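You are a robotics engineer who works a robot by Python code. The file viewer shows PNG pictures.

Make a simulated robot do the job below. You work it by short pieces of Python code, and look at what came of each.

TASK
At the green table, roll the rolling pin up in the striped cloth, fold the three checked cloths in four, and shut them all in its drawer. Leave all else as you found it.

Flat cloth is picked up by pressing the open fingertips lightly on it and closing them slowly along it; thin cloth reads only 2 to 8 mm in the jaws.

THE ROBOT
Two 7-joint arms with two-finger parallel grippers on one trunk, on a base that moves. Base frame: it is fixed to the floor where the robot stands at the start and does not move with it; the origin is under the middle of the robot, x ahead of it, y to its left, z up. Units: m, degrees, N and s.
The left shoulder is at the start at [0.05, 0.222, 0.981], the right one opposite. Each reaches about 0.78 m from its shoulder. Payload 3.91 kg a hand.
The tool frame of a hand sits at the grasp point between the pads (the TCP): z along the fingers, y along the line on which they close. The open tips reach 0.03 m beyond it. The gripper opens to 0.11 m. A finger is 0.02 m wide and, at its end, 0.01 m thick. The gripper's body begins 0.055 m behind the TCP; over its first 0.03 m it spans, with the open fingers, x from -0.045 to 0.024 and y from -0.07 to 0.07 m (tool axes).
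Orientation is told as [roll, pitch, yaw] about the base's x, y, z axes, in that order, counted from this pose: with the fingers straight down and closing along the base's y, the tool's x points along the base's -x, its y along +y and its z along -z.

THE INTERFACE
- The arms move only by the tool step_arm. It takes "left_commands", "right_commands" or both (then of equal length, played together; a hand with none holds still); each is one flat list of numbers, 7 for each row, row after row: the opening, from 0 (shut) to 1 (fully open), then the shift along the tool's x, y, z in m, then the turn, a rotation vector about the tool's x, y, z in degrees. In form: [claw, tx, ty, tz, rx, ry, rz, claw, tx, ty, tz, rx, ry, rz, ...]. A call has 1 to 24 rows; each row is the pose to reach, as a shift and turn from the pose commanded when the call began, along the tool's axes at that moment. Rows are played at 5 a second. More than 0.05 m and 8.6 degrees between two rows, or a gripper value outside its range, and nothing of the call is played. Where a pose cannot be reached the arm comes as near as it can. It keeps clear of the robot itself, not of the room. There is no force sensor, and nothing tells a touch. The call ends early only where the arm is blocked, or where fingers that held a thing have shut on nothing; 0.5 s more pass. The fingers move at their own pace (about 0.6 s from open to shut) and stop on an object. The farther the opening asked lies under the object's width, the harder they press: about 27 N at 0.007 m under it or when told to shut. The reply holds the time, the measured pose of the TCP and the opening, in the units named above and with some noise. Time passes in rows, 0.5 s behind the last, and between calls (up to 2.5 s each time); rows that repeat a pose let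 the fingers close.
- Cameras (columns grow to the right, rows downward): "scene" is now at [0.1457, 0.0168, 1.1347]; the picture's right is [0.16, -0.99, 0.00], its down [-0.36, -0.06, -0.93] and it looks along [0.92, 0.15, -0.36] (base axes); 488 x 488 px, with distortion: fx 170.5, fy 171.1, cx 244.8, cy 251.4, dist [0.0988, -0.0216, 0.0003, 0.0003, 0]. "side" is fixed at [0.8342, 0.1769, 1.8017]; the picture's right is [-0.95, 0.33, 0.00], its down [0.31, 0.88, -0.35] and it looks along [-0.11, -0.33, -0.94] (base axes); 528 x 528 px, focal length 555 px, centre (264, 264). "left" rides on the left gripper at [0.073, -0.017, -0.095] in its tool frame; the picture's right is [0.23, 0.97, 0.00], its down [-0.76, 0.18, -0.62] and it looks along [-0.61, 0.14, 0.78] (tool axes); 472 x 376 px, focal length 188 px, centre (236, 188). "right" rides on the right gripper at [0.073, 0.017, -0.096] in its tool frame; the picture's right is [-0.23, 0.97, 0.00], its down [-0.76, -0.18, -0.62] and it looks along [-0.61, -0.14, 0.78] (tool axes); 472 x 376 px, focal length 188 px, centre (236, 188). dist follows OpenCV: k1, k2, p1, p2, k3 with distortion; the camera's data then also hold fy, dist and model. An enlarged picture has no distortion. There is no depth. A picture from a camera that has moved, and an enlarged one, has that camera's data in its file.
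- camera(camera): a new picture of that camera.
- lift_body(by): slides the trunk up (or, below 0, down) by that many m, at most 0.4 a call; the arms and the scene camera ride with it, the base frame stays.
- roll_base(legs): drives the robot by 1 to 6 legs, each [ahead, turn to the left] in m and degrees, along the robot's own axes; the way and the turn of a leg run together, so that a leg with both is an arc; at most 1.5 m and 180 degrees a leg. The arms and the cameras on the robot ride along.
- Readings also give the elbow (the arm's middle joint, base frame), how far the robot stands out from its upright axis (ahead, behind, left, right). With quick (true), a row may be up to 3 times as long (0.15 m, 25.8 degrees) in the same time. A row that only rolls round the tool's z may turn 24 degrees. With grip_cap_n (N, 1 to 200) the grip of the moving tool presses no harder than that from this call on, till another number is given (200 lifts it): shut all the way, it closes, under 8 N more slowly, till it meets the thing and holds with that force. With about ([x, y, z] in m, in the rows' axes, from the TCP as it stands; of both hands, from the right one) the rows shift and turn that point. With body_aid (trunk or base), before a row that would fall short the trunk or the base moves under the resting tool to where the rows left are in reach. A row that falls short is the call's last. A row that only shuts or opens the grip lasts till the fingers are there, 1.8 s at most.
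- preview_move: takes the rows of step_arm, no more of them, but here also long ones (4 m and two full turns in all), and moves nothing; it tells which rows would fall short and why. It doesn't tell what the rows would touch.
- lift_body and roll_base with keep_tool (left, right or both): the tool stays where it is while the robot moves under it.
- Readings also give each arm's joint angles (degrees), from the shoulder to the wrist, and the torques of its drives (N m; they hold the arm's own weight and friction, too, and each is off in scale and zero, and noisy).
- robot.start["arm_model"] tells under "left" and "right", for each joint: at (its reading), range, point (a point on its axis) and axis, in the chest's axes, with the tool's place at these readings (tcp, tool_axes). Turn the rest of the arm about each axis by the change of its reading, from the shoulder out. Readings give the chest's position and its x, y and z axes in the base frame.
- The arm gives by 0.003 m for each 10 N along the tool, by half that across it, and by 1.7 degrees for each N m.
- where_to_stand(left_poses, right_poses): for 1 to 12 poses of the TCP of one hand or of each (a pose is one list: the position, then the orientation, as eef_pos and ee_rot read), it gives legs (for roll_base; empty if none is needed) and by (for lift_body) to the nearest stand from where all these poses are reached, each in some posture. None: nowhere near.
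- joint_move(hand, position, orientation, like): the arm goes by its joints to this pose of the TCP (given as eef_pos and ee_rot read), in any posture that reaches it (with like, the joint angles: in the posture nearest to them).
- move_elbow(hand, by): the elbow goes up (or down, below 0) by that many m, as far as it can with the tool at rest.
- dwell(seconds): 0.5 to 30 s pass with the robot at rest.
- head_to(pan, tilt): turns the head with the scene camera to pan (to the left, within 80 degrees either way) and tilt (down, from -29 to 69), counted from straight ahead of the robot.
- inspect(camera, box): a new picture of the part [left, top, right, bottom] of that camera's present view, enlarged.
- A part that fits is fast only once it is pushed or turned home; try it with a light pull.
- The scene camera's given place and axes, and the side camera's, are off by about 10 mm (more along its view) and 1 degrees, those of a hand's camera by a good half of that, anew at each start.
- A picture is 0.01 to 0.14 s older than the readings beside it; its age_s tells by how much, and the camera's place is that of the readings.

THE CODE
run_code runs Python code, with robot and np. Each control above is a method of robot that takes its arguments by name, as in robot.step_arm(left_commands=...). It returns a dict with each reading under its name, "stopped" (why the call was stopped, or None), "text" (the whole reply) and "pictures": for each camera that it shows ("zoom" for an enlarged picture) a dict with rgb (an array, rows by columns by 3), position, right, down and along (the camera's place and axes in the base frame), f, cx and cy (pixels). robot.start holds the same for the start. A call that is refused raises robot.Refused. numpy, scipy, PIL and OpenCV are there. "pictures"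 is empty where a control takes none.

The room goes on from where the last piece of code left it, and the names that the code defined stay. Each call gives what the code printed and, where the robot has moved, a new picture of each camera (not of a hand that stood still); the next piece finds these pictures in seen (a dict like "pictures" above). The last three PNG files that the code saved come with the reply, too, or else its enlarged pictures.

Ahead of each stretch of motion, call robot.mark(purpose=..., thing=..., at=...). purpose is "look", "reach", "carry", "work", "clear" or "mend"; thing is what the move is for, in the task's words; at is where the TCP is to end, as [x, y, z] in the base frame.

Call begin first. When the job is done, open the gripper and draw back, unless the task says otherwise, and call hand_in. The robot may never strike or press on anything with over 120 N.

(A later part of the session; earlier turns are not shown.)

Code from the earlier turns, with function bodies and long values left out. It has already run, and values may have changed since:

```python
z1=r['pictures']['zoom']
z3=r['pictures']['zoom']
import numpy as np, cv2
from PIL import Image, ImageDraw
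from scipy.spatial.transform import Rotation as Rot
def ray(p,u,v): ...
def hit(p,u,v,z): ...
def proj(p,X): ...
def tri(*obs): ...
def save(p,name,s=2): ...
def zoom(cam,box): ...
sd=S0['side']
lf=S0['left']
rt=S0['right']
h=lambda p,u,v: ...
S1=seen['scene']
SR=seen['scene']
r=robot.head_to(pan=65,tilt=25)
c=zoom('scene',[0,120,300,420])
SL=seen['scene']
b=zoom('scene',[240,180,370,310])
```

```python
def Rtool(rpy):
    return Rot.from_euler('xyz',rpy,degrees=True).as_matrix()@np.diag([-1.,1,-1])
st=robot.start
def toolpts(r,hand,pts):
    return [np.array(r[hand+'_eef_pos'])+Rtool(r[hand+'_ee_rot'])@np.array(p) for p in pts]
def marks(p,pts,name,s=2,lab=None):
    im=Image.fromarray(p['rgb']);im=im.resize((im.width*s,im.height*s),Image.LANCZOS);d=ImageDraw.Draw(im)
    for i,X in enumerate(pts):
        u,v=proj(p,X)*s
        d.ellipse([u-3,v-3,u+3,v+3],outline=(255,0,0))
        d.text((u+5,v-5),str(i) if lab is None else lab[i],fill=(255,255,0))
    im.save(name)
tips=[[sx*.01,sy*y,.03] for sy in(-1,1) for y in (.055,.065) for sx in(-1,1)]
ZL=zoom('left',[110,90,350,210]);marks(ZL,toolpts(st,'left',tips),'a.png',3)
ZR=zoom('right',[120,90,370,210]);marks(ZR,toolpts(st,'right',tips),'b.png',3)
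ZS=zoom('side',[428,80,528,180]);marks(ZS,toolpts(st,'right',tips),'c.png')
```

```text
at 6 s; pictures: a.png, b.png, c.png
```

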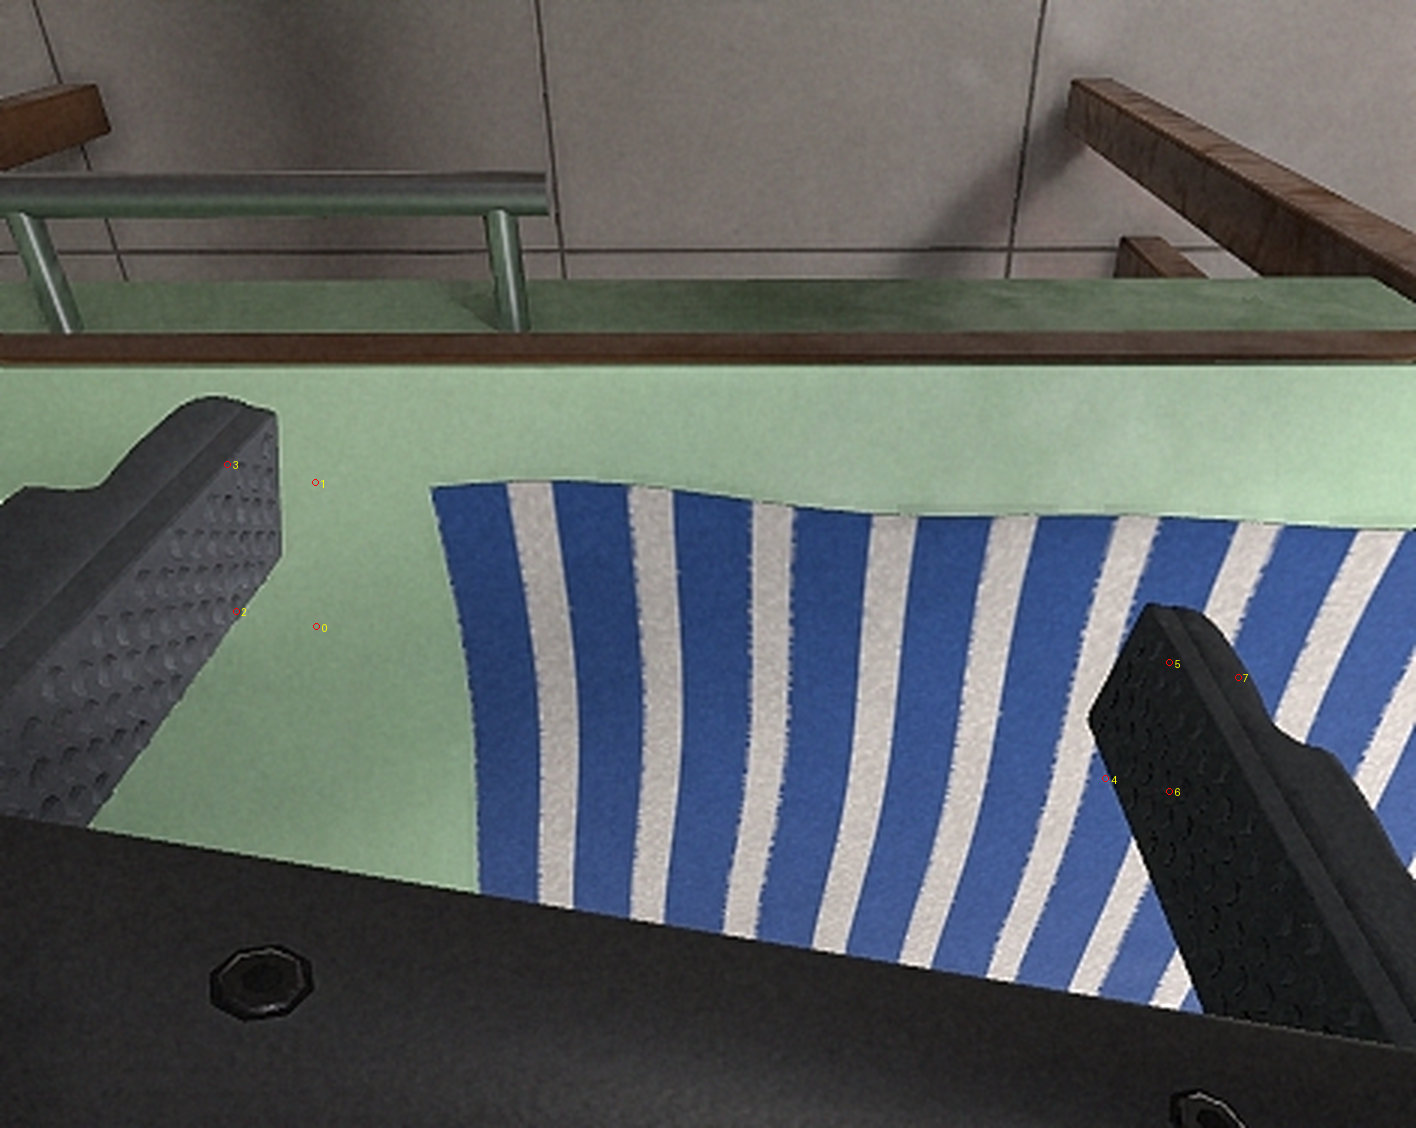

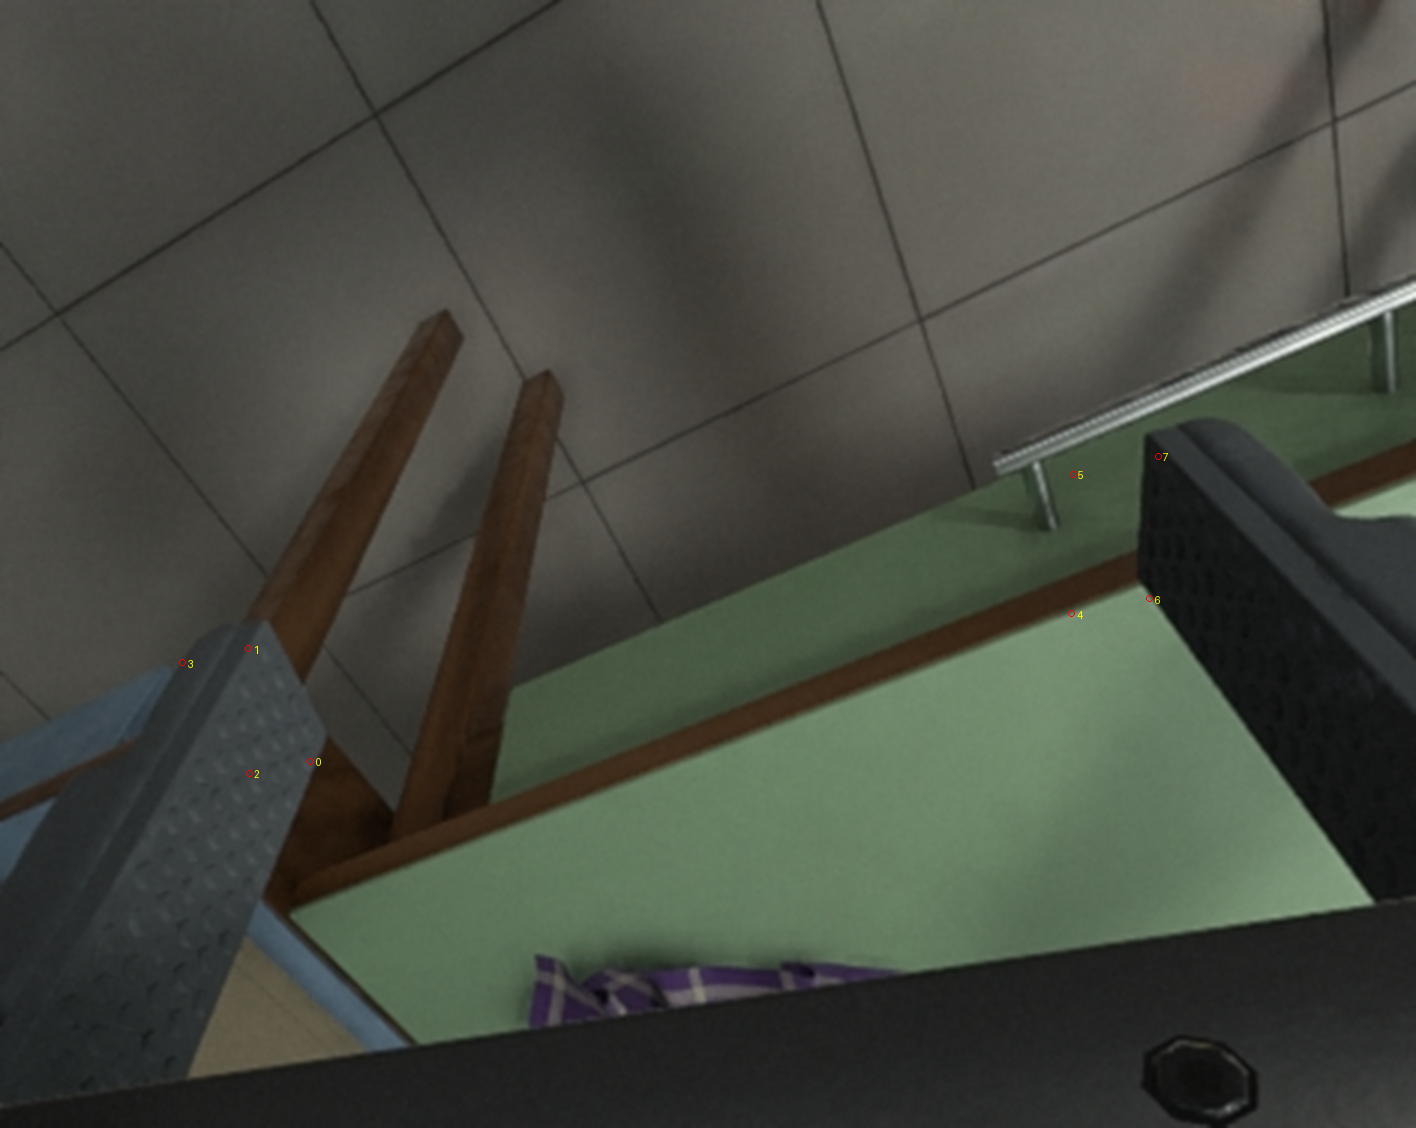

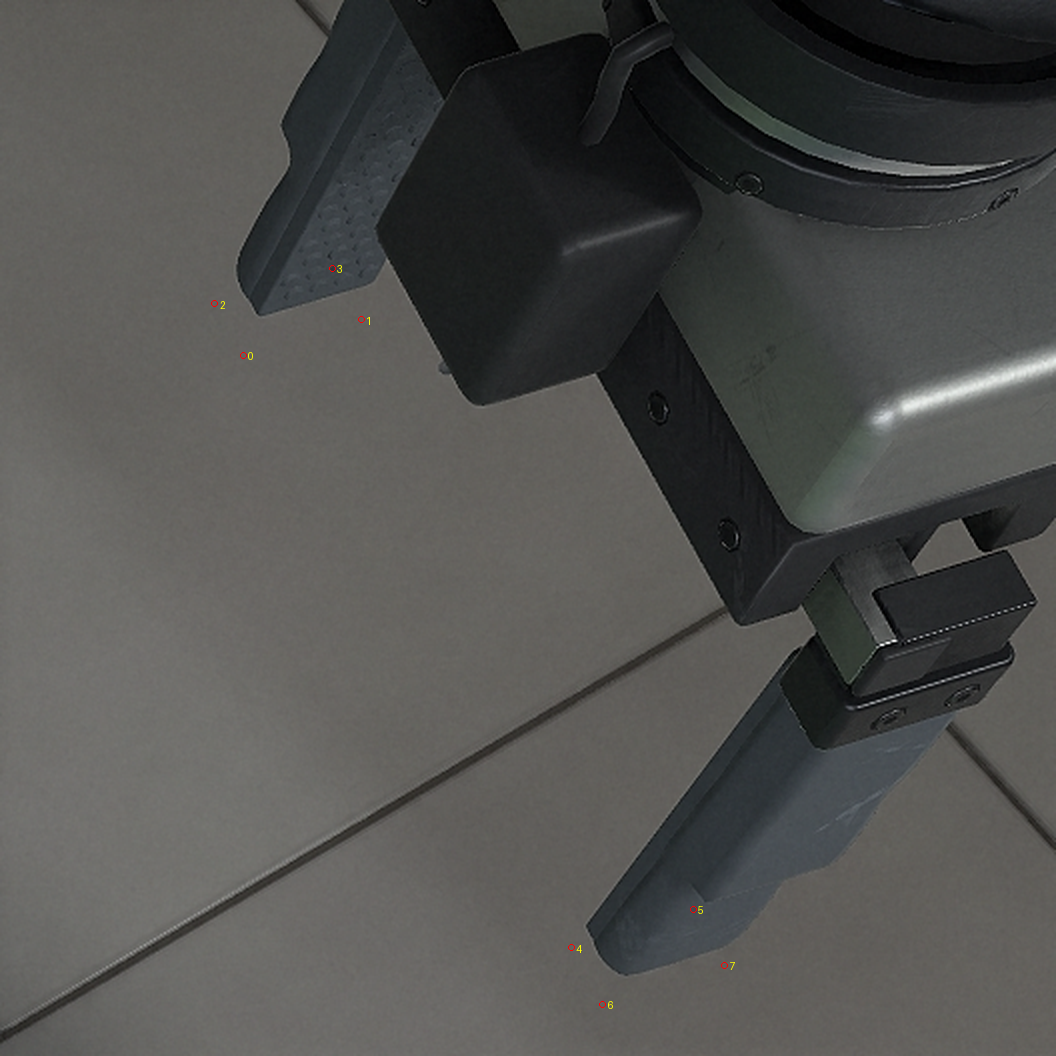

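```python
print(S1['position'],SR['position'],SL['position'])
print('knee front',tri((sd,442,265),(S1,283,371)))
print('knee mid',tri((sd,470,262),(S1,290,400)))
print('thigh',tri((sd,510,240),(S1,298,440)))
print('drawer low L',tri(h(z3,181,647),(ZL,1374/3,278/3)))
print('drawer low R',tri(h(z3,824,593),(ZR,511/3,689/3)))
ZS2=zoom('side',[428,285,528,385]);marks(ZS2,toolpts(st,'left',tips),'a.png')
save(S1,'b.png',3);save(rt,'c.png',3)
```

```text
[ 0.1266 -0.0001  1.0847] [ 0.0846 -0.096   1.1276] [0.0847 0.0959 1.1275]
knee front (array([ 0.2037, -0.1445,  0.3868]), [0.019, 0.019])
knee mid (array([ 0.1344, -0.1384,  0.3987]), [0.0056, 0.0056])
thigh (array([ 0.072 , -0.1263,  0.5169]), [0.0111, 0.0111])
drawer low L (array([0.4286, 0.3752, 0.6596]), [0.0064, 0.0064])
drawer low R (array([ 0.5854, -0.3174,  0.6834]), [0.0008, 0.0008])
at 6 s; pictures: a.png, b.png, c.png
```

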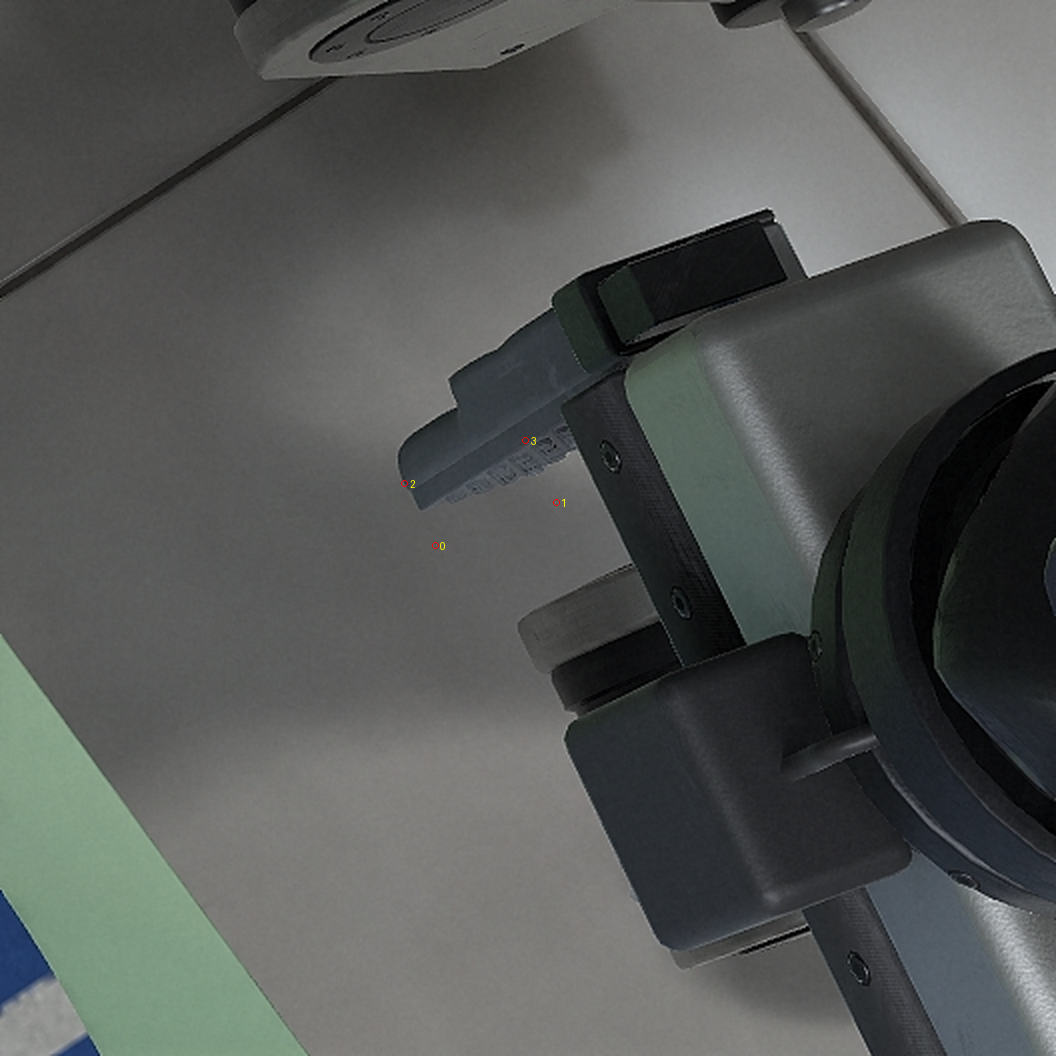

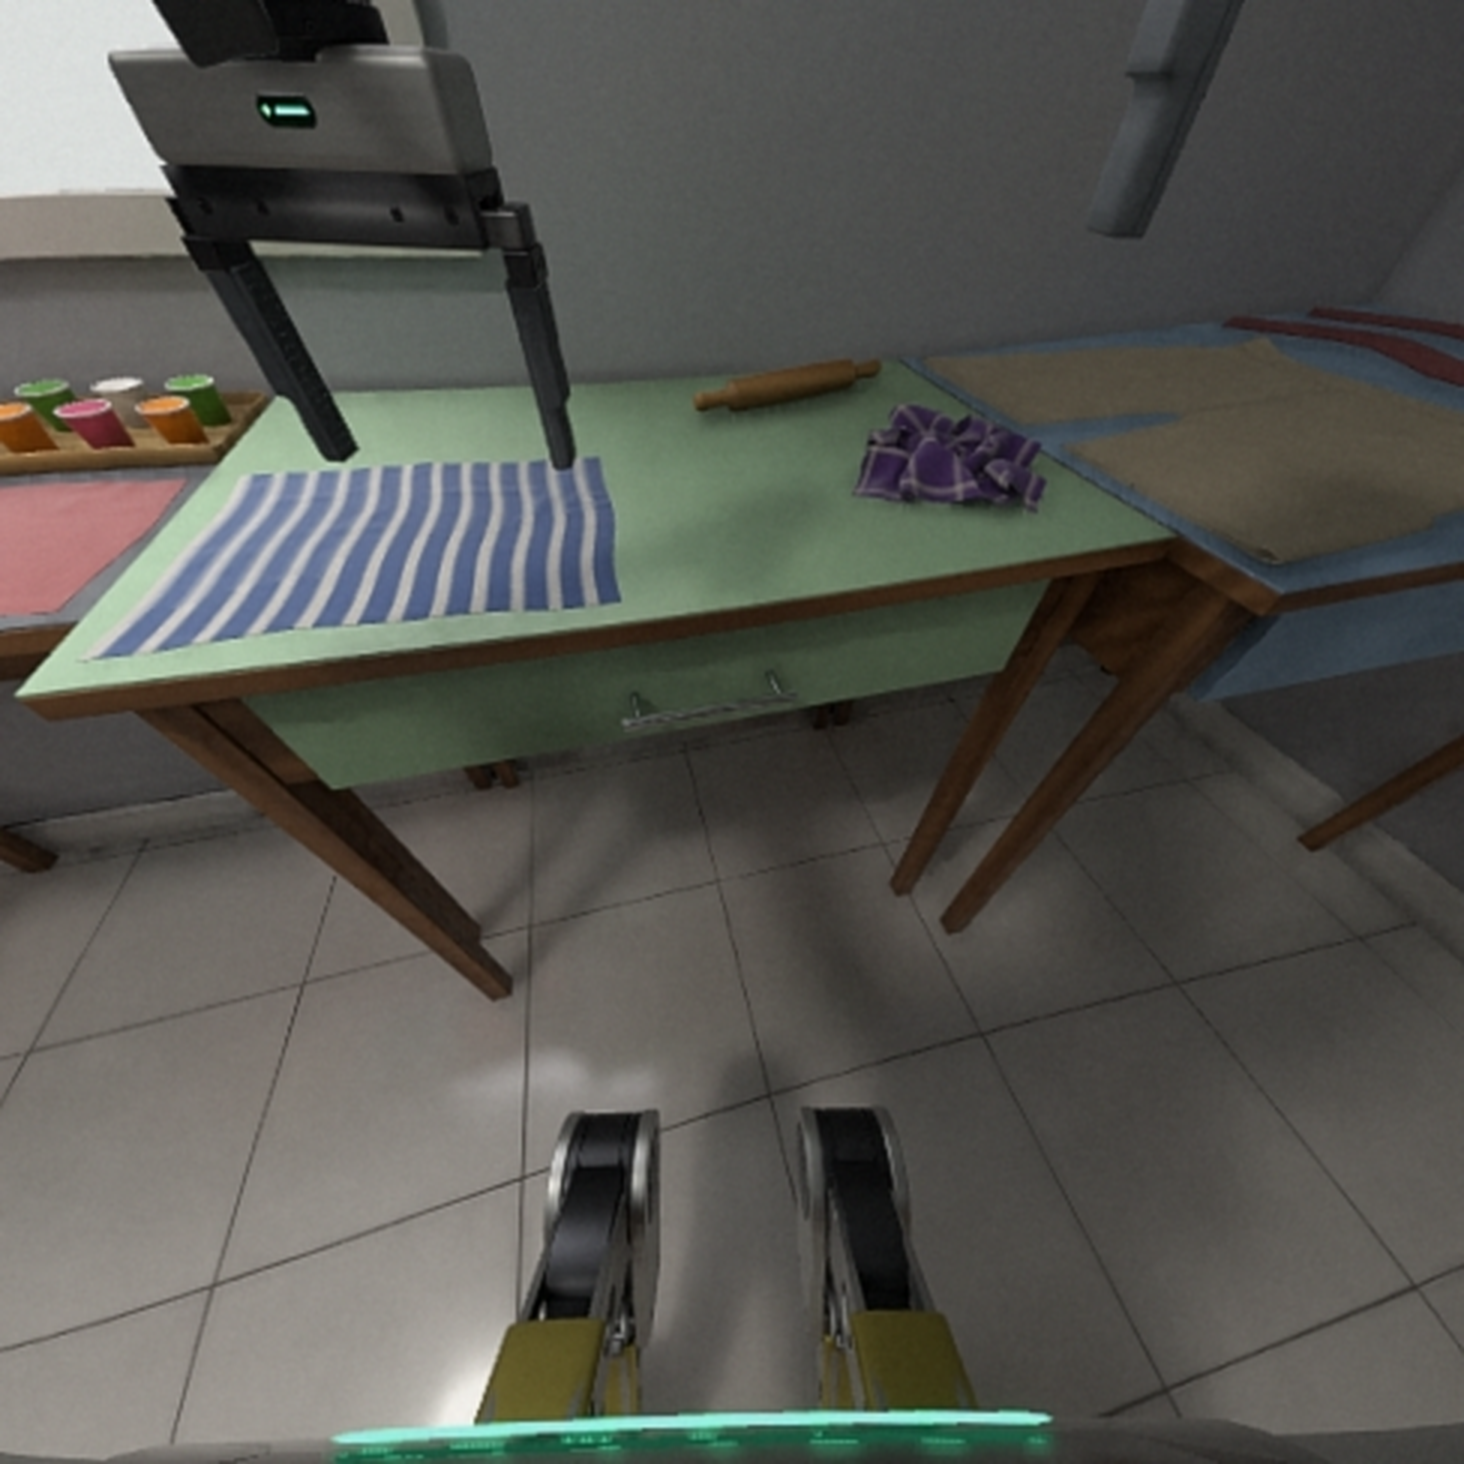

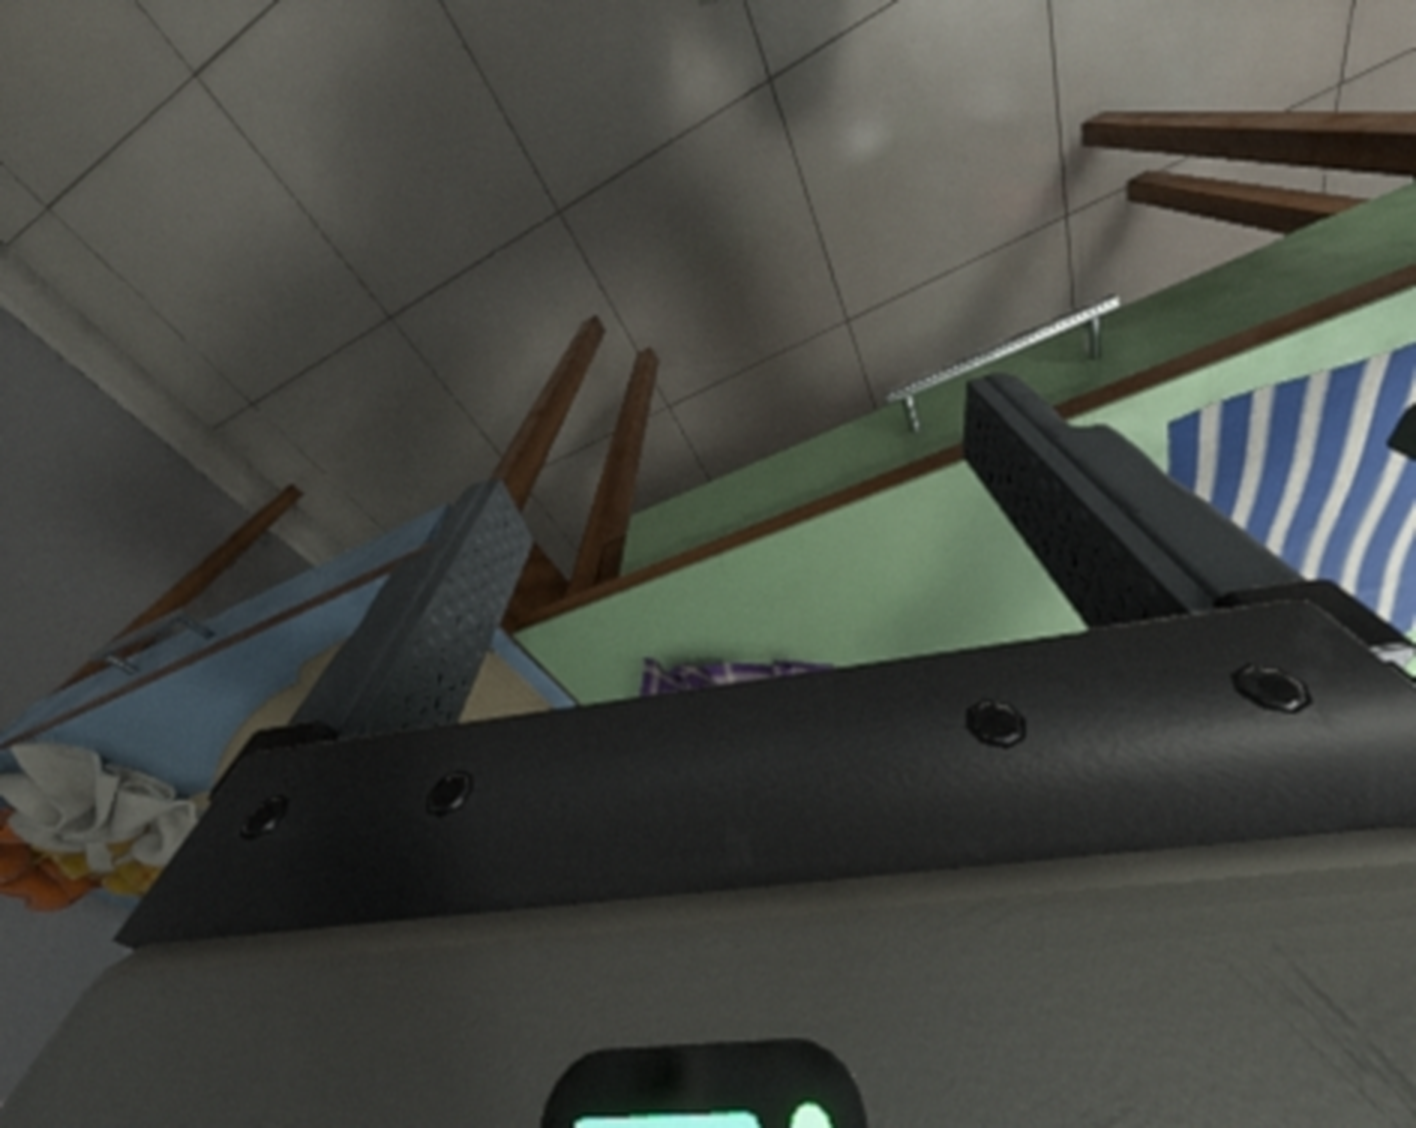

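```python
from scipy.optimize import least_squares
CAMS=['scene','side','left','right']
corr={c:np.zeros(6) for c in CAMS}
def fix(p,cam,c=None):
    c=corr[cam] if c is None else c
    M=np.array([p['right'],p['down'],p['along']],float).T
    U,_,Vt=np.linalg.svd(M);M=U@Vt
    q=dict(p);q['position']=np.array(p['position'])+M@c[:3]
    M2=M@Rot.from_rotvec(c[3:]).as_matrix()
    q['right'],q['down'],q['along']=M2.T
    return q
OBS=[];KNOWN={}
def ob(cam,p,s,**kw):
    p={k:v for k,v in p.items() if k!='rgb'}
    for n,(u,v) in kw.items(): OBS.append((cam,p,n,u/s,v/s))
ob('scene',S1,3,fA1=(523,1176),fA2=(770,1097),fA3=(984,1034),fA4=(1176,984),fA5=(1362,938),fB1=(529,928),fB2=(719,880),fB0=(303,985),fZ4=(1417,1287),
   tNL=(15,694),tNR=(1176,537),tFR=(898,360),tsNR=(621,601),tsNL=(76,659),tsFR=(598,457),tsFL=(243,474),hL=(623,725),hR=(795,694),dL=(337,790),dR=(1003,669),pc=(1039,513))
ob('right',rt,3,fA2=(770,77),fA3=(560,212),fA4=(390,319),fA5=(255,404),fB2=(848,321),fB1=(1066,212),fB3=(669,406),fB0=(1340,84),fZ4=(196,76),tsNR=(1167,423),hL=(1118,300))
ob('right',ZR,3,tNR=(288,913),hR=(994,467),dR=(511,689),pc=(536,954),fA3=(376,114),fB2=(922,320),fB1=(1335,120))
ob('left',ZL,3,fB2=(563,249),fB1=(1010,247),fB3=(120,253),tsNR=(431,487),hL=(547,193),dL=(1374,278))
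ob('left',lf,2,tNL=(932,232),tsNL=(872,275),hR=(205,175))
ob('scene',z3,2,tNL=(22,552),tNR=(962,493),tFR=(677,320),tsNR=(459,501),tsNL=(73,525),tsFR=(455,378),hL=(443,619),hR=(614,605),dL=(181,647),dR=(824,593),fB1=(301,822),fB2=(514,798))
ob('side',sd,2,tNR=(549,272),tFR=(6,565),tsNR=(833,709),tsFR=(542,887))
ob('side',z1,1,pc=(412,88))
for uv in [(711,208),(837,367),(597,67),(876,119)]: print(uv,hit(sd,uv[0]/2,uv[1]/2,0))
for c,p,n,u,v in OBS:
    if n[0]=='f' and p['f']<171: print(n,hit(p,u,v,0))
```

```text
(711, 208) [ 0.0604 -0.9733  0.    ]
(837, 367) [-0.0248 -0.5747  0.    ]
(597, 67) [ 0.1493 -1.3707  0.    ]
(876, 119) [-0.3349 -1.0634  0.    ]
fA1 [0.1687 0.3341 0.    ]
fA2 [ 0.2629 -0.0618  0.    ]
fA3 [ 0.3635 -0.4604  0.    ]
fA4 [ 0.4608 -0.8469  0.    ]
fA5 [ 0.5594 -1.2446  0.    ]
fB1 [0.5574 0.4337 0.    ]
fB2 [0.661  0.0343 0.    ]
fB0 [0.4603 0.8272 0.    ]
fZ4 [ 0.0678 -0.9517  0.    ]
at 6 s; pictures: none, as the robot has not moved
```

```python
ob('side',sd,2,fZ4=(711,208),fZ3=(837,367),fZ5=(597,67))
def tipob(cam,p,s,r,hand,**kw):
    w=r[hand+'_grip_width']/2
    for n,uv in kw.items():
        P={'mm':[-.0095,-w,.03],'pm':[.0095,-w,.03],'mp':[-.0095,w,.03],'pp':[.0095,w,.03]}[n]
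        nm='k%d'%len(KNOWN);KNOWN[nm]=toolpts(r,hand,[P])[0];ob(cam,p,s,**{nm:uv})
tipob('left',ZL,3,st,'left',mm=(282,555),pm=(277,412),mp=(1089,716),pp=(1149,603))
tipob('right',ZR,3,st,'right',mm=(327,737),pm=(265,620),mp=(1138,580),pp=(1145,435))
tipob('side',ZS,2,st,'right',mm=(260,316),pm=(368,284),mp=(587,930))
tipob('side',ZS2,2,st,'left',mm=(420,510))
PT={}
def BA(verbose=True,ztab=None):
    names=sorted({o[2] for o in OBS if o[2] not in KNOWN})
    x0=[np.concatenate([corr[c] for c in CAMS]),[0.815,0.40,np.radians(13.5),0.263,-0.062]]
    for n in names:
        oo=[(fix(p,c),u,v) for c,p,m,u,v in OBS if m==n]
        if n[0]=='f': X=hit(*oo[0],0)
        elif n[0]=='t': X=hit(*oo[0],.815)
        else: X=tri(*oo)[0]
        x0.append(X)
    x0=np.concatenate(x0)
    def res(x,det=False):
        cc={c:x[6*i:6*i+6] for i,c in enumerate(CAMS)};zt,g,th,gx,gy=x[24:29]
        P={n:x[29+3*i:32+3*i] for i,n in enumerate(names)};P.update(KNOWN);out=[];D=[]
        for c,p,n,u,v in OBS:
            q=fix(p,c,cc[c]);e=(proj(q,P[n])-[u,v])/p['f'];dist=np.linalg.norm(P[n]-q['position'])
            sig=np.hypot(0.5/p['f'],0.0006/dist);out+=list(e/sig);D.append((c,n,np.round(e*dist*1000,1)))
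        for n in names:
            if n[0]=='f':
                i={'Y':-2,'Z':-1,'A':0,'B':1,'C':2}[n[1]];j=2-int(n[2])
                G=np.array([gx+g*(i*np.cos(th)-j*np.sin(th)),gy+g*(i*np.sin(th)+j*np.cos(th)),0]);out+=list((P[n]-G)/.001)
            if n[0]=='t': out.append((P[n][2]-zt-(0.001 if n[1]=='s' else 0))/.0005)
        if ztab: out.append((zt-ztab)/.0005)
        for c in CAMS:
            s=1 if c in('scene','side') else .6
            out+=list(cc[c]/(s*np.array([.007,.007,.012,.012,.012,.012])))
        return (D,P) if det else np.array(out)
    s=least_squares(res,x0,loss='soft_l1',x_scale=0.01)
    for i,c in enumerate(CAMS): corr[c]=s.x[6*i:6*i+6]
    D,P=res(s.x,True);PT.update(P)
    if verbose:
        for c in CAMS: print(c,corr[c][:3]*1000,np.degrees(corr[c][3:]))
        print('zt,g,th',s.x[24],s.x[25],np.degrees(s.x[26]),'cost',s.cost,len(OBS))
        for n in names:
            if n[0]!='f':print(n,P[n])
        print([d for d in D if np.abs(d[2]).max()>2.5])
    return s.x[24]
BA()
```

```text
scene [ 5.4777  6.9956 12.4061] [0.3543 0.5277 0.574 ]
side [-7.5817 -6.1835  2.5479] [-0.7888  0.5165 -0.2841]
left [5.7864 8.0594 1.5447] [-0.1975 -0.8054  0.0527]
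right [-4.8855  2.7042  7.613 ] [-0.0814 -0.0504 -0.0869]
zt,g,th 0.8168307705874548 0.4017370232978064 13.169485864825369 cost 44.75841119603119 80
dL [0.4415 0.3736 0.6569]
dR [ 0.6015 -0.3296  0.6635]
hL [0.4645 0.0941 0.7206]
hR [ 0.5028 -0.0725  0.7211]
pc [ 0.6548 -0.3183  0.8178]
tFR [ 1.184  -0.2862  0.8167]
tNL [0.4012 0.4543 0.817 ]
tNR [ 0.6027 -0.4215  0.8166]
tsFL [0.7353 0.5014 0.8178]
tsFR [0.808  0.1454 0.8178]
tsNL [0.435  0.4406 0.8179]
tsNR [0.5151 0.0853 0.8179]
[('scene', 'fA2', array([-0.3, -3.7])), ('scene', 'fA3', array([-5.8, -1. ])), ('scene', 'fA4', array([ 3. , -1.6])), ('scene', 'fA5', array([-3.3,  0.2])), ('scene', 'fB1', array([ 5.8, -6.2])), ('scene', 'fB0', array([ 6.9, -6.7])), ('scene', 'fZ4', array([-2.6,  0.2])), ('scene', 'tFR', array([-2.7, -4. ])), ('scene', 'tsNL', array([5.3, 0.9])), ('scene', 'dL', array([-4.4, -0.9])), ('right', 'fA5', array([-6. ,  1.7])), ('right', 'fB1', array([2.2, 7.5])), ('right', 'fB0', array([ 3. , -3.1])), ('scene', 'tFR', array([-4.7, -1.2])), ('scene', 'fB1', array([-4.2,  4.5])), ('scene', 'fB2', array([-1.1,  3.2])), ('side', 'tsNR', array([-2.6, -0.6]))]
at 6 s; pictures: none, as the robot has not moved
```

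```python
TH=np.radians(13.05);T0=np.array([0.502,0.0164,0.817])
RT=Rot.from_euler('z',TH).as_matrix()
def W(p): return T0+RT@np.array(p,float)
def Tb(X): return RT.T@(np.array(X,float)-T0)
def pic(cam): return fix(robot.camera(camera=cam)['pictures'][cam],cam)
def hitT(p,u,v,hh=0.001): return Tb(hit(p,u,v,T0[2]+hh))
def ortho(p,a0,a1,l0,l1,hh=0.001,px=900,grid=0.05,name=None,pts=(),gain=1.0):
    # top view, ahead is up, left is left
    s=px/max(a1-a0,l1-l0);H=int((a1-a0)*s);Wd=int((l1-l0)*s)
    A,L=np.meshgrid(a1-(np.arange(H)+.5)/s,l1-(np.arange(Wd)+.5)/s,indexing='ij')
    X=T0+np.stack([A,L,np.full_like(A,hh)],-1)@RT.T-p['position']
    zc=X@p['along'];x=(X@p['right'])/zc;y=(X@p['down'])/zc
    if p.get('dist') is not None:
        k1,k2,p1,p2,k3=p['dist'];r2=x*x+y*y;q=1+k1*r2+k2*r2*r2;x,y=x*q+2*p1*x*y+p2*(r2+2*x*x),y*q+p1*(r2+2*y*y)+2*p2*x*y
    u=p['cx']+p['f']*x-.5;v=p['cy']+p.get('fy',p['f'])*y-.5;u[zc<0]=-9
    im=cv2.remap(p['rgb'],u.astype('f4'),v.astype('f4'),cv2.INTER_CUBIC)
    im=np.clip(im*float(gain),0,255).astype('u1')
    im=Image.fromarray(im);d=ImageDraw.Draw(im,'RGBA')
    for a in np.arange(np.ceil(a0/grid)*grid,a1,grid):
        d.line([0,(a1-a)*s,Wd,(a1-a)*s],fill=(255,255,0,70));d.text((2,(a1-a)*s),'%.2f'%a,fill=(255,255,0))
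    for l in np.arange(np.ceil(l0/grid)*grid,l1,grid):
        d.line([(l1-l)*s,0,(l1-l)*s,H],fill=(255,255,0,70));d.text(((l1-l)*s+2,2),'%.2f'%l,fill=(255,255,0))
    for q in pts:
        uu,vv=(l1-q[1])*s,(a1-q[0])*s;d.ellipse([uu-4,vv-4,uu+4,vv+4],outline=(255,0,0))
    if name: im.save(name)
    return im
RAW={}
def zoomT(cam,a0,a1,l0,l1,hh=0.0,m=3):
    p=pic(cam);uv=np.array([proj(p,W([a,l,hh])) for a in(a0,a1) for l in(l0,l1)])
    H,Wd=p['rgb'].shape[:2]
    box=[int(max(0,uv[:,0].min()-m)),int(max(0,uv[:,1].min()-m)),int(min(Wd,uv[:,0].max()+m)),int(min(H,uv[:,1].max()+m))]
    z=zoom(cam,box);q=fix(z,cam);q['raw']=z;return q
def top(cam,a0,a1,l0,l1,name,hh=0.001,**k):
    p=zoomT(cam,a0,a1,l0,l1,hh);ortho(p,a0,a1,l0,l1,hh,name=name,**k);return p
zp=top('side',0.35,0.58,-0.42,-0.04,'a.png',hh=0.019,px=1140,gain=1.4)
zc=top('side',0.0,0.36,-0.48,-0.12,'b.png',px=1080,gain=1.6)
ortho(fix(z3,'scene'),-0.02,0.62,-0.47,0.47,name='c.png',px=940)
```

```text
at 6 s; pictures: a.png, b.png, c.png
```

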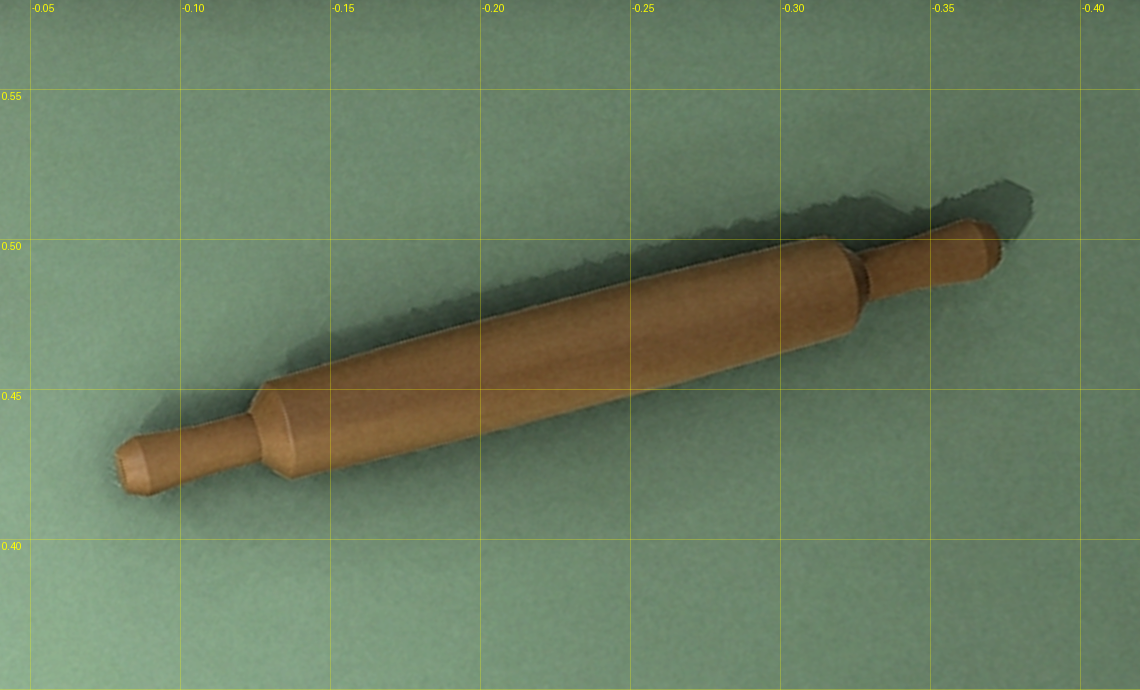

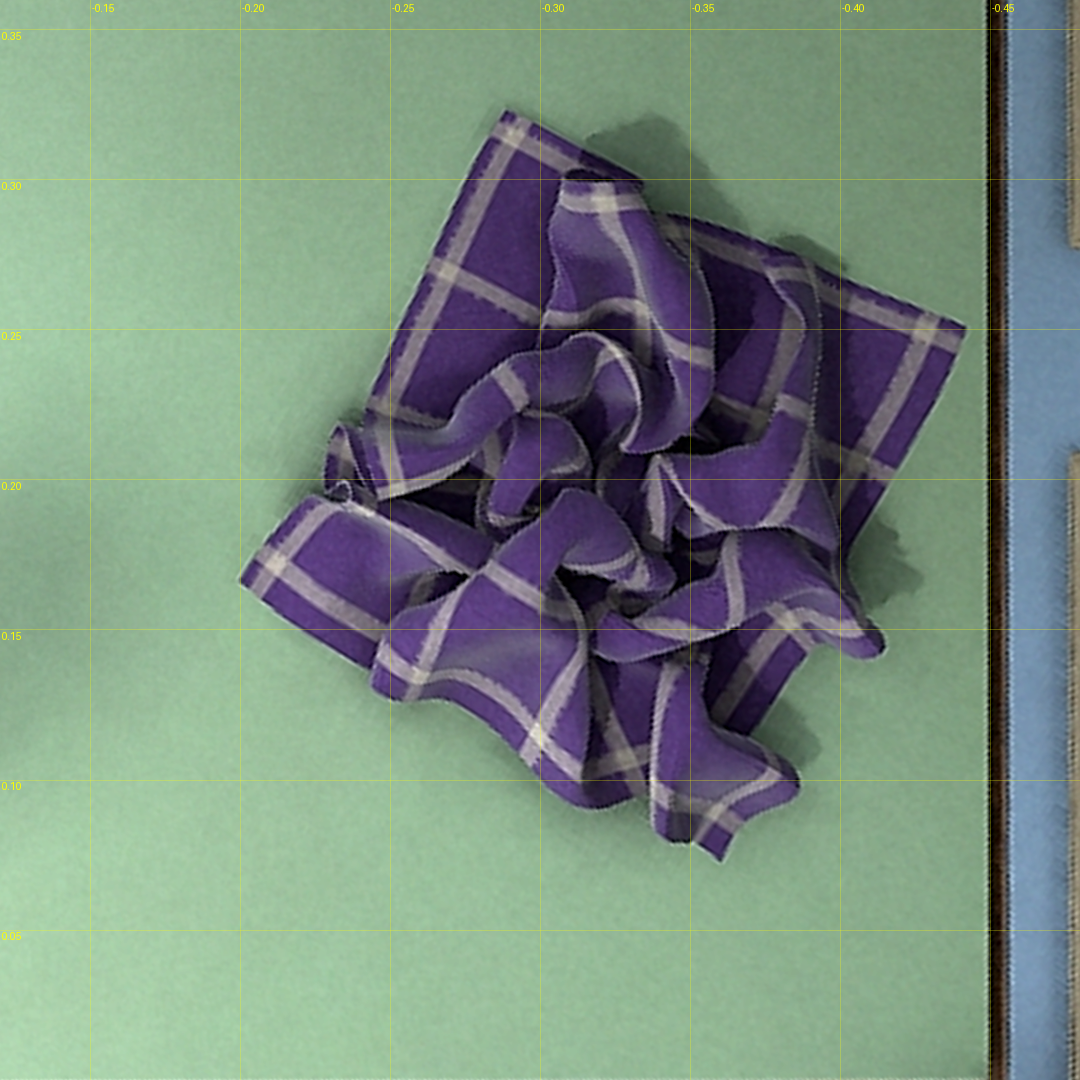

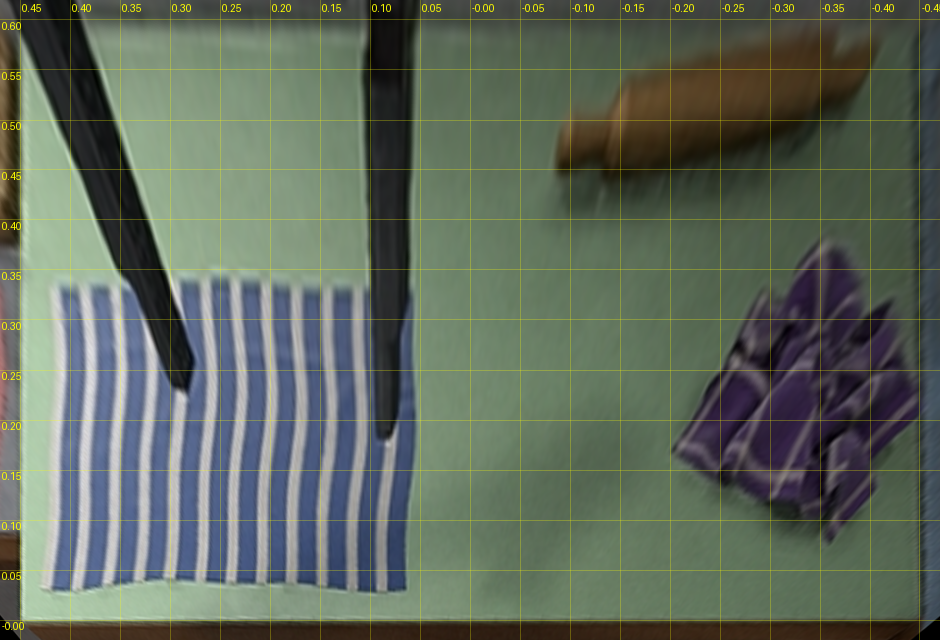

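```python
AM=robot.start['arm_model']
def FK(hand,q,full=False):
    m=AM[hand];R=np.eye(3);t=np.zeros(3);P=[]
    for i in range(7):
        ax=np.array(m['axis'][i]);ax=ax/np.linalg.norm(ax);p=np.array(m['point'][i]);P.append(R@p+t)
        Ri=Rot.from_rotvec(ax*np.radians(q[i]-m['at'][i])).as_matrix()
        t=t+R@(p-Ri@p);R=R@Ri
    o=(R@np.array(m['tcp'])+t,R@np.array(m['tool_axes']).T)
    return o+(P,) if full else o
def IK(hand,p,R,q0):
    lo,hi=np.array(AM[hand]['range']).T;q0=np.clip(q0,lo+1.1,hi-1.1)
    def f(q):
        pp,RR=FK(hand,q);return np.r_[(pp-p)*1000,Rot.from_matrix(RR@R.T).as_rotvec()*200,(q-q0)*0.005]
    s=least_squares(f,q0,bounds=(lo+1,hi-1));return s.x,np.linalg.norm(f(s.x)[:6])
def OR(yaw,ta=0,tl=0):
    # table-frame tool orientation: yaw about the vertical, then fingers leaned ahead by ta and to the left by tl (deg)
    return Rot.from_rotvec(np.radians([tl,-ta,0])).as_matrix()@Rtool([0,0,yaw])
def reach(hand,tip,R,stand,zc,q0=None):
    tcp=np.array(tip)-0.03*R[:,2]
    p=tcp-np.array([stand[0],stand[1],zc-T0[2]])
    q,e=IK(hand,p,R,np.array(AM[hand]['at'] if q0 is None else q0,float));return np.round(q),round(e,1)
for sa in(-0.20,-0.22):
  for zc in(0.98,1.04,1.1):
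    print('stand',sa,zc)
    for t in (15,25):
        print(' pin',t,reach('right',[0.4605,-0.226,0.012],OR(-76,t,0.25*t),(sa,0.065),zc))
    print(' place',reach('right',[0.135,0.245,0.012],OR(-90,15,0),(sa,0.065),zc))
    print(' pinchR',reach('right',[0.045,0.11,0],OR(-90),(sa,0.065),zc))
    print(' pinchL',reach('left',[0.045,0.38,0],OR(90),(sa,0.065),zc))
    print(' rollL',reach('left',[0.36,0.245,0.04],OR(0),(sa,0.065),zc))
print('pin',robot.where_to_stand(right_poses=[list(W([0.4605,-0.226,0.04]))+list(Rot.from_matrix(RT@OR(-76,20,5)@np.diag([-1,1,-1])).as_euler('xyz',degrees=True))])['text'])
```

```text
stand -0.2 0.98
 pin 15 (array([ 110.,   24., -133.,   41.,  -50.,   68.,  -97.]), np.float64(0.0))
 pin 25 (array([ 116.,   32., -137.,   60.,  -54.,   51.,  -90.]), np.float64(0.0))
 place (array([ 126.,  -22., -107.,   83.,  -66.,   70.,    7.]), np.float64(0.0))
 pinchR (array([ 169.,  -20., -130.,  118.,    6.,   40.,  -42.]), np.float64(0.0))
 pinchL (array([ 121.,   94., -105.,  143.,  -78.,  102.,  -39.]), np.float64(0.4))
 rollL (array([ 109.,   25., -106.,   63.,  -71.,   91., -145.]), np.float64(0.0))
stand -0.2 1.04
 pin 15 (array([ 105.,   24., -134.,   43.,  -51.,   61.,  -96.]), np.float64(0.0))
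 pin 25 (array([ 111.,   32., -138.,   61.,  -55.,   44.,  -89.]), np.float64(0.0))
 place (array([ 111.,  -22., -106.,   84.,  -82.,   73.,   14.]), np.float64(0.0))
 pinchR (array([ 155.,  -22., -129.,  119.,  -14.,   29.,  -24.]), np.float64(0.0))
 pinchL (array([ 126.,   96., -126.,  143.,  -91.,   93.,  -42.]), np.float64(5.7))
 rollL (array([ 104.,   26., -108.,   66.,  -74.,   84., -143.]), np.float64(0.0))
stand -0.2 1.1
 pin 15 (array([  98.,   23., -134.,   41.,  -51.,   55.,  -97.]), np.float64(0.0))
 pin 25 (array([ 104.,   30., -140.,   58.,  -54.,   37.,  -90.]), np.float64(0.0))
 place (array([  97.,  -22., -106.,   83.,  -96.,   76.,   17.]), np.float64(0.0))
 pinchR (array([ 137.,  -22., -131.,  118.,  -49.,   27.,    6.]), np.float64(0.0))
 pinchL (array([ 103.,   94., -120.,  143., -104.,   81.,  -40.]), np.float64(0.0))
 rollL (array([  98.,   26., -110.,   66.,  -76.,   78., -143.]), np.float64(0.0))
stand -0.22 0.98
 pin 15 (array([ 103.,   16., -129.,   22.,  -49.,   74., -104.]), np.float64(0.0))
 pin 25 (array([ 112.,   28., -134.,   50.,  -52.,   54.,  -94.]), np.float64(0.0))
 place (array([ 126.,  -22., -108.,   79.,  -65.,   69.,    3.]), np.float64(0.0))
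 pinchR (array([ 166.,  -21., -133.,  115.,    5.,   41.,  -43.]), np.float64(0.0))
 pinchL (array([ 119.,   90., -104.,  139.,  -79.,  100.,  -40.]), np.float64(0.0))
 rollL (array([ 108.,   21., -106.,   54.,  -71.,   92., -149.]), np.float64(0.0))
stand -0.22 1.04
 pin 15 (array([  98.,   18., -130.,   26.,  -49.,   67., -103.]), np.float64(0.0))
 pin 25 (array([ 106.,   28., -135.,   51.,  -52.,   47.,  -94.]), np.float64(0.0))
 place (array([ 112.,  -22., -108.,   81.,  -80.,   71.,   10.]), np.float64(0.0))
 pinchR (array([ 153.,  -22., -132.,  116.,  -12.,   31.,  -28.]), np.float64(0.0))
 pinchL (array([ 111.,   92., -112.,  141.,  -91.,   90.,  -41.]), np.float64(0.0))
 rollL (array([ 102.,   22., -108.,   57.,  -73.,   85., -148.]), np.float64(0.0))
stand -0.22 1.1
 pin 15 (array([  91.,   17., -129.,   22.,  -49.,   62., -105.]), np.float64(0.0))
 pin 25 (array([  99.,   27., -136.,   49.,  -51.,   41.,  -95.]), np.float64(0.0))
 place (array([  98.,  -22., -108.,   79.,  -93.,   73.,   13.]), np.float64(0.0))
 pinchR (array([ 137.,  -22., -134.,  115.,  -43.,   27.,   -2.]), np.float64(0.0))
 pinchL (array([ 103.,   90., -120.,  139., -102.,   79.,  -40.]), np.float64(0.0))
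 rollL (array([  97.,   22., -110.,   58.,  -75.,   79., -147.]), np.float64(0.0))
pin legs: [[0.0, -21.8], [0.4039, 0.0], [0.0, 51.8]]
by: 0.0
at 6 s; pictures: scene, side
```

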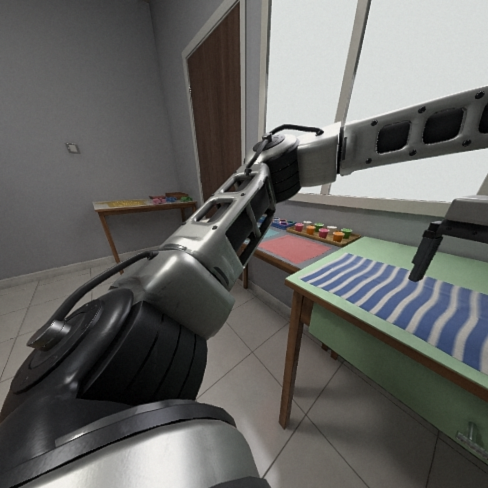

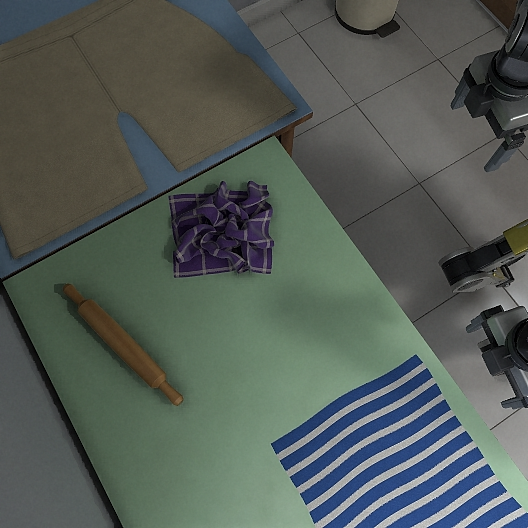

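```python
from scipy.spatial.transform import Slerp
LAST={'r':robot.start};CMD={};GR={'left':1.0,'right':1.0}
def meas(hand,r=None):
    r=r or LAST['r'];R=RT.T@Rtool(r[hand+'_ee_rot']);return Tb(r[hand+'_eef_pos'])+0.03*R[:,2],R
def sync(r=None,hands=('left','right')):
    if r is not None: LAST['r']=r
    for hd in hands: CMD[hd]=meas(hd)
sync()
def rows_of(hand,poses,base=None):
    p0,R0=base or CMD[hand];t0=p0-0.03*R0[:,2];out=[]
    for p,R,g in poses:
        t=np.array(p)-0.03*R[:,2]
        out+=[float(np.clip(g,0,1))]+[float(x) for x in R0.T@(t-t0)]+[float(x) for x in Rot.from_matrix(R0.T@R).as_rotvec(degrees=True)]
    return out
def seg(P0,P1,n,ease=False):
    s=Slerp([0,1],Rot.from_matrix([P0[1],P1[1]]));o=[]
    for i in range(1,n+1):
        t=i/n
        if ease:t=0.5*t+0.5*(1-np.cos(np.pi*t))/2
        o.append((np.array(P0[0])*(1-t)+np.array(P1[0])*t,s(t).as_matrix(),P0[2]*(1-t)+P1[2]*t))
    return o
def cur(hand): return (CMD[hand][0].copy(),CMD[hand][1].copy(),GR[hand])
def P(p,R,g): return (np.array(p,float),R,g)
def nsteps(A,B,v=0.035,w=7):
    d=np.linalg.norm((A[0]-.03*A[1][:,2])-(B[0]-.03*B[1][:,2]));an=np.degrees(Rot.from_matrix(A[1].T@B[1]).magnitude())
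    return max(1,int(np.ceil(max(d/v,an/w))))
def smooth(keys,ns,k=1):
    o=[keys[0]]
    for A,B,n in zip(keys[:-1],keys[1:],ns): o+=seg(A,B,n)
    for _ in range(k):
        ps=[q[0] for q in o]
        for i in range(1,len(o)-1): o[i]=((ps[i-1]+2*ps[i]+ps[i+1])/4,o[i][1],o[i][2])
    return o[1:]
def path(hand,keys,v=0.035,w=7,k=1):
    keys=[cur(hand)]+list(keys);return smooth(keys,[nsteps(A,B,v,w) for A,B in zip(keys[:-1],keys[1:])],k)
def path2(kl,kr,v=0.035,w=7,k=1):
    kl=[cur('left')]+list(kl);kr=[cur('right')]+list(kr)
    ns=[max(nsteps(a,b,v,w),nsteps(c,d,v,w)) for a,b,c,d in zip(kl[:-1],kl[1:],kr[:-1],kr[1:])]
    return smooth(kl,ns,k),smooth(kr,ns,k)
def show(r=None):
    r=r or LAST['r']
    for hd in('left','right'):
        p,R=meas(hd,r);print(hd,'tip',p,'err mm',np.round((p-CMD[hd][0])*1000,1),'deg %.1f'%np.degrees(Rot.from_matrix(R.T@CMD[hd][1]).magnitude()),'w',r[hd+'_grip_width'],'q',np.round(r[hd+'_joint angles']).astype(int),'tq',r[hd+'_joint torques'])
    print('t',r['t'],'stopped',r['stopped'],'chest',r['chest position'])
def play(left=None,right=None,quiet=False,**kw):
    n=max(len(left or[]),len(right or[]))
    if left and right:
        left=left+[left[-1]]*(n-len(left));right=right+[right[-1]]*(n-len(right))
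    nch=int(np.ceil(n/24));sz=int(np.ceil(n/nch))
    for i in range(0,n,sz):
        a={}
        for hd,ps in(('left',left),('right',right)):
            if ps:a[hd+'_commands']=rows_of(hd,ps[i:i+sz])
        r=robot.step_arm(**a,**kw);LAST['r']=r
        for hd,ps in(('left',left),('right',right)):
            if ps:
                e=ps[i:i+sz][-1];CMD[hd]=(np.array(e[0]),e[1]);GR[hd]=e[2]
        if r['stopped']:
            print('STOPPED',r['text']);show();raise RuntimeError('stopped')
    if not quiet: show()
    return r
def mk(purpose,thing,tip,R=None):
    z=np.array([0,0,-1.]) if R is None else R[:,2]
    robot.mark(purpose=purpose,thing=thing,at=[round(float(x),3) for x in W(np.array(tip)-0.03*z)])
def stand(r=None):
    r=r or LAST['r'];c=Tb(r['chest position']);ax=np.array(r['chest axes'][0]);return c[0],c[1],np.degrees(np.arctan2(ax[1],ax[0])-TH),r['chest position'][2]
def prev(left=None,right=None,at=None):
    a={}
    for hd,ps in(('left',left),('right',right)):
        if not ps: continue
        if len(ps)>24: ps=[ps[i] for i in np.unique(np.linspace(0,len(ps)-1,24).round().astype(int))]
        if at is not None:
            s=stand();Q=Rot.from_euler('z',s[2]-at[2],degrees=True).as_matrix()
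            ps=[(Q@(p-np.array([at[0],at[1],at[3]]))+np.array([s[0],s[1],s[3]]),Q@R,g) for p,R,g in ps]
        a[hd+'_commands']=rows_of(hd,ps)
    t=robot.preview_move(**a)['text'];print(t);return t
print(stand())
at=(-0.23,0.09,10,1.04)
Rp=OR(-76,10,2.5);Rq=OR(-90,10,0)
prev(right=[P([0.43,-0.226,0.1],Rp,.6),P([0.4605,-0.226,0.008],Rp,.6),P([0.44,-0.2,0.08],Rp,.6),P([0.225,0.243,0.08],Rq,.6),P([0.225,0.243,0.008],Rq,.6),P([0.225,0.243,0.08],Rq,.6),P([0.31,0.11,0.0],OR(-90),.6),P([0.2,0.11,0.05],OR(-90,30),.6)],at=at)
prev(left=[P([0.3,0.38,0.1],OR(90),.6),P([0.315,0.38,0.0],OR(90),.6),P([0.2,0.38,0.05],OR(90,30),.6),P([0.24,0.243,0.04],OR(0),1),P([0.03,0.243,0.04],OR(0),1)],at=at)
```

```text
(np.float64(-0.49273818103551764), np.float64(0.09737579242198452), np.float64(-13.05), 0.9807)
right hand would fall short: row 4, 5, 6 (row 4: the arm would meet the other arm; short by 0.039 m and 1.0 degrees; another posture of the arm reaches the last pose; with body_aid the robot looks for a place from which the rows are in reach)
every row is in reach
at 6 s; pictures: scene, side
```

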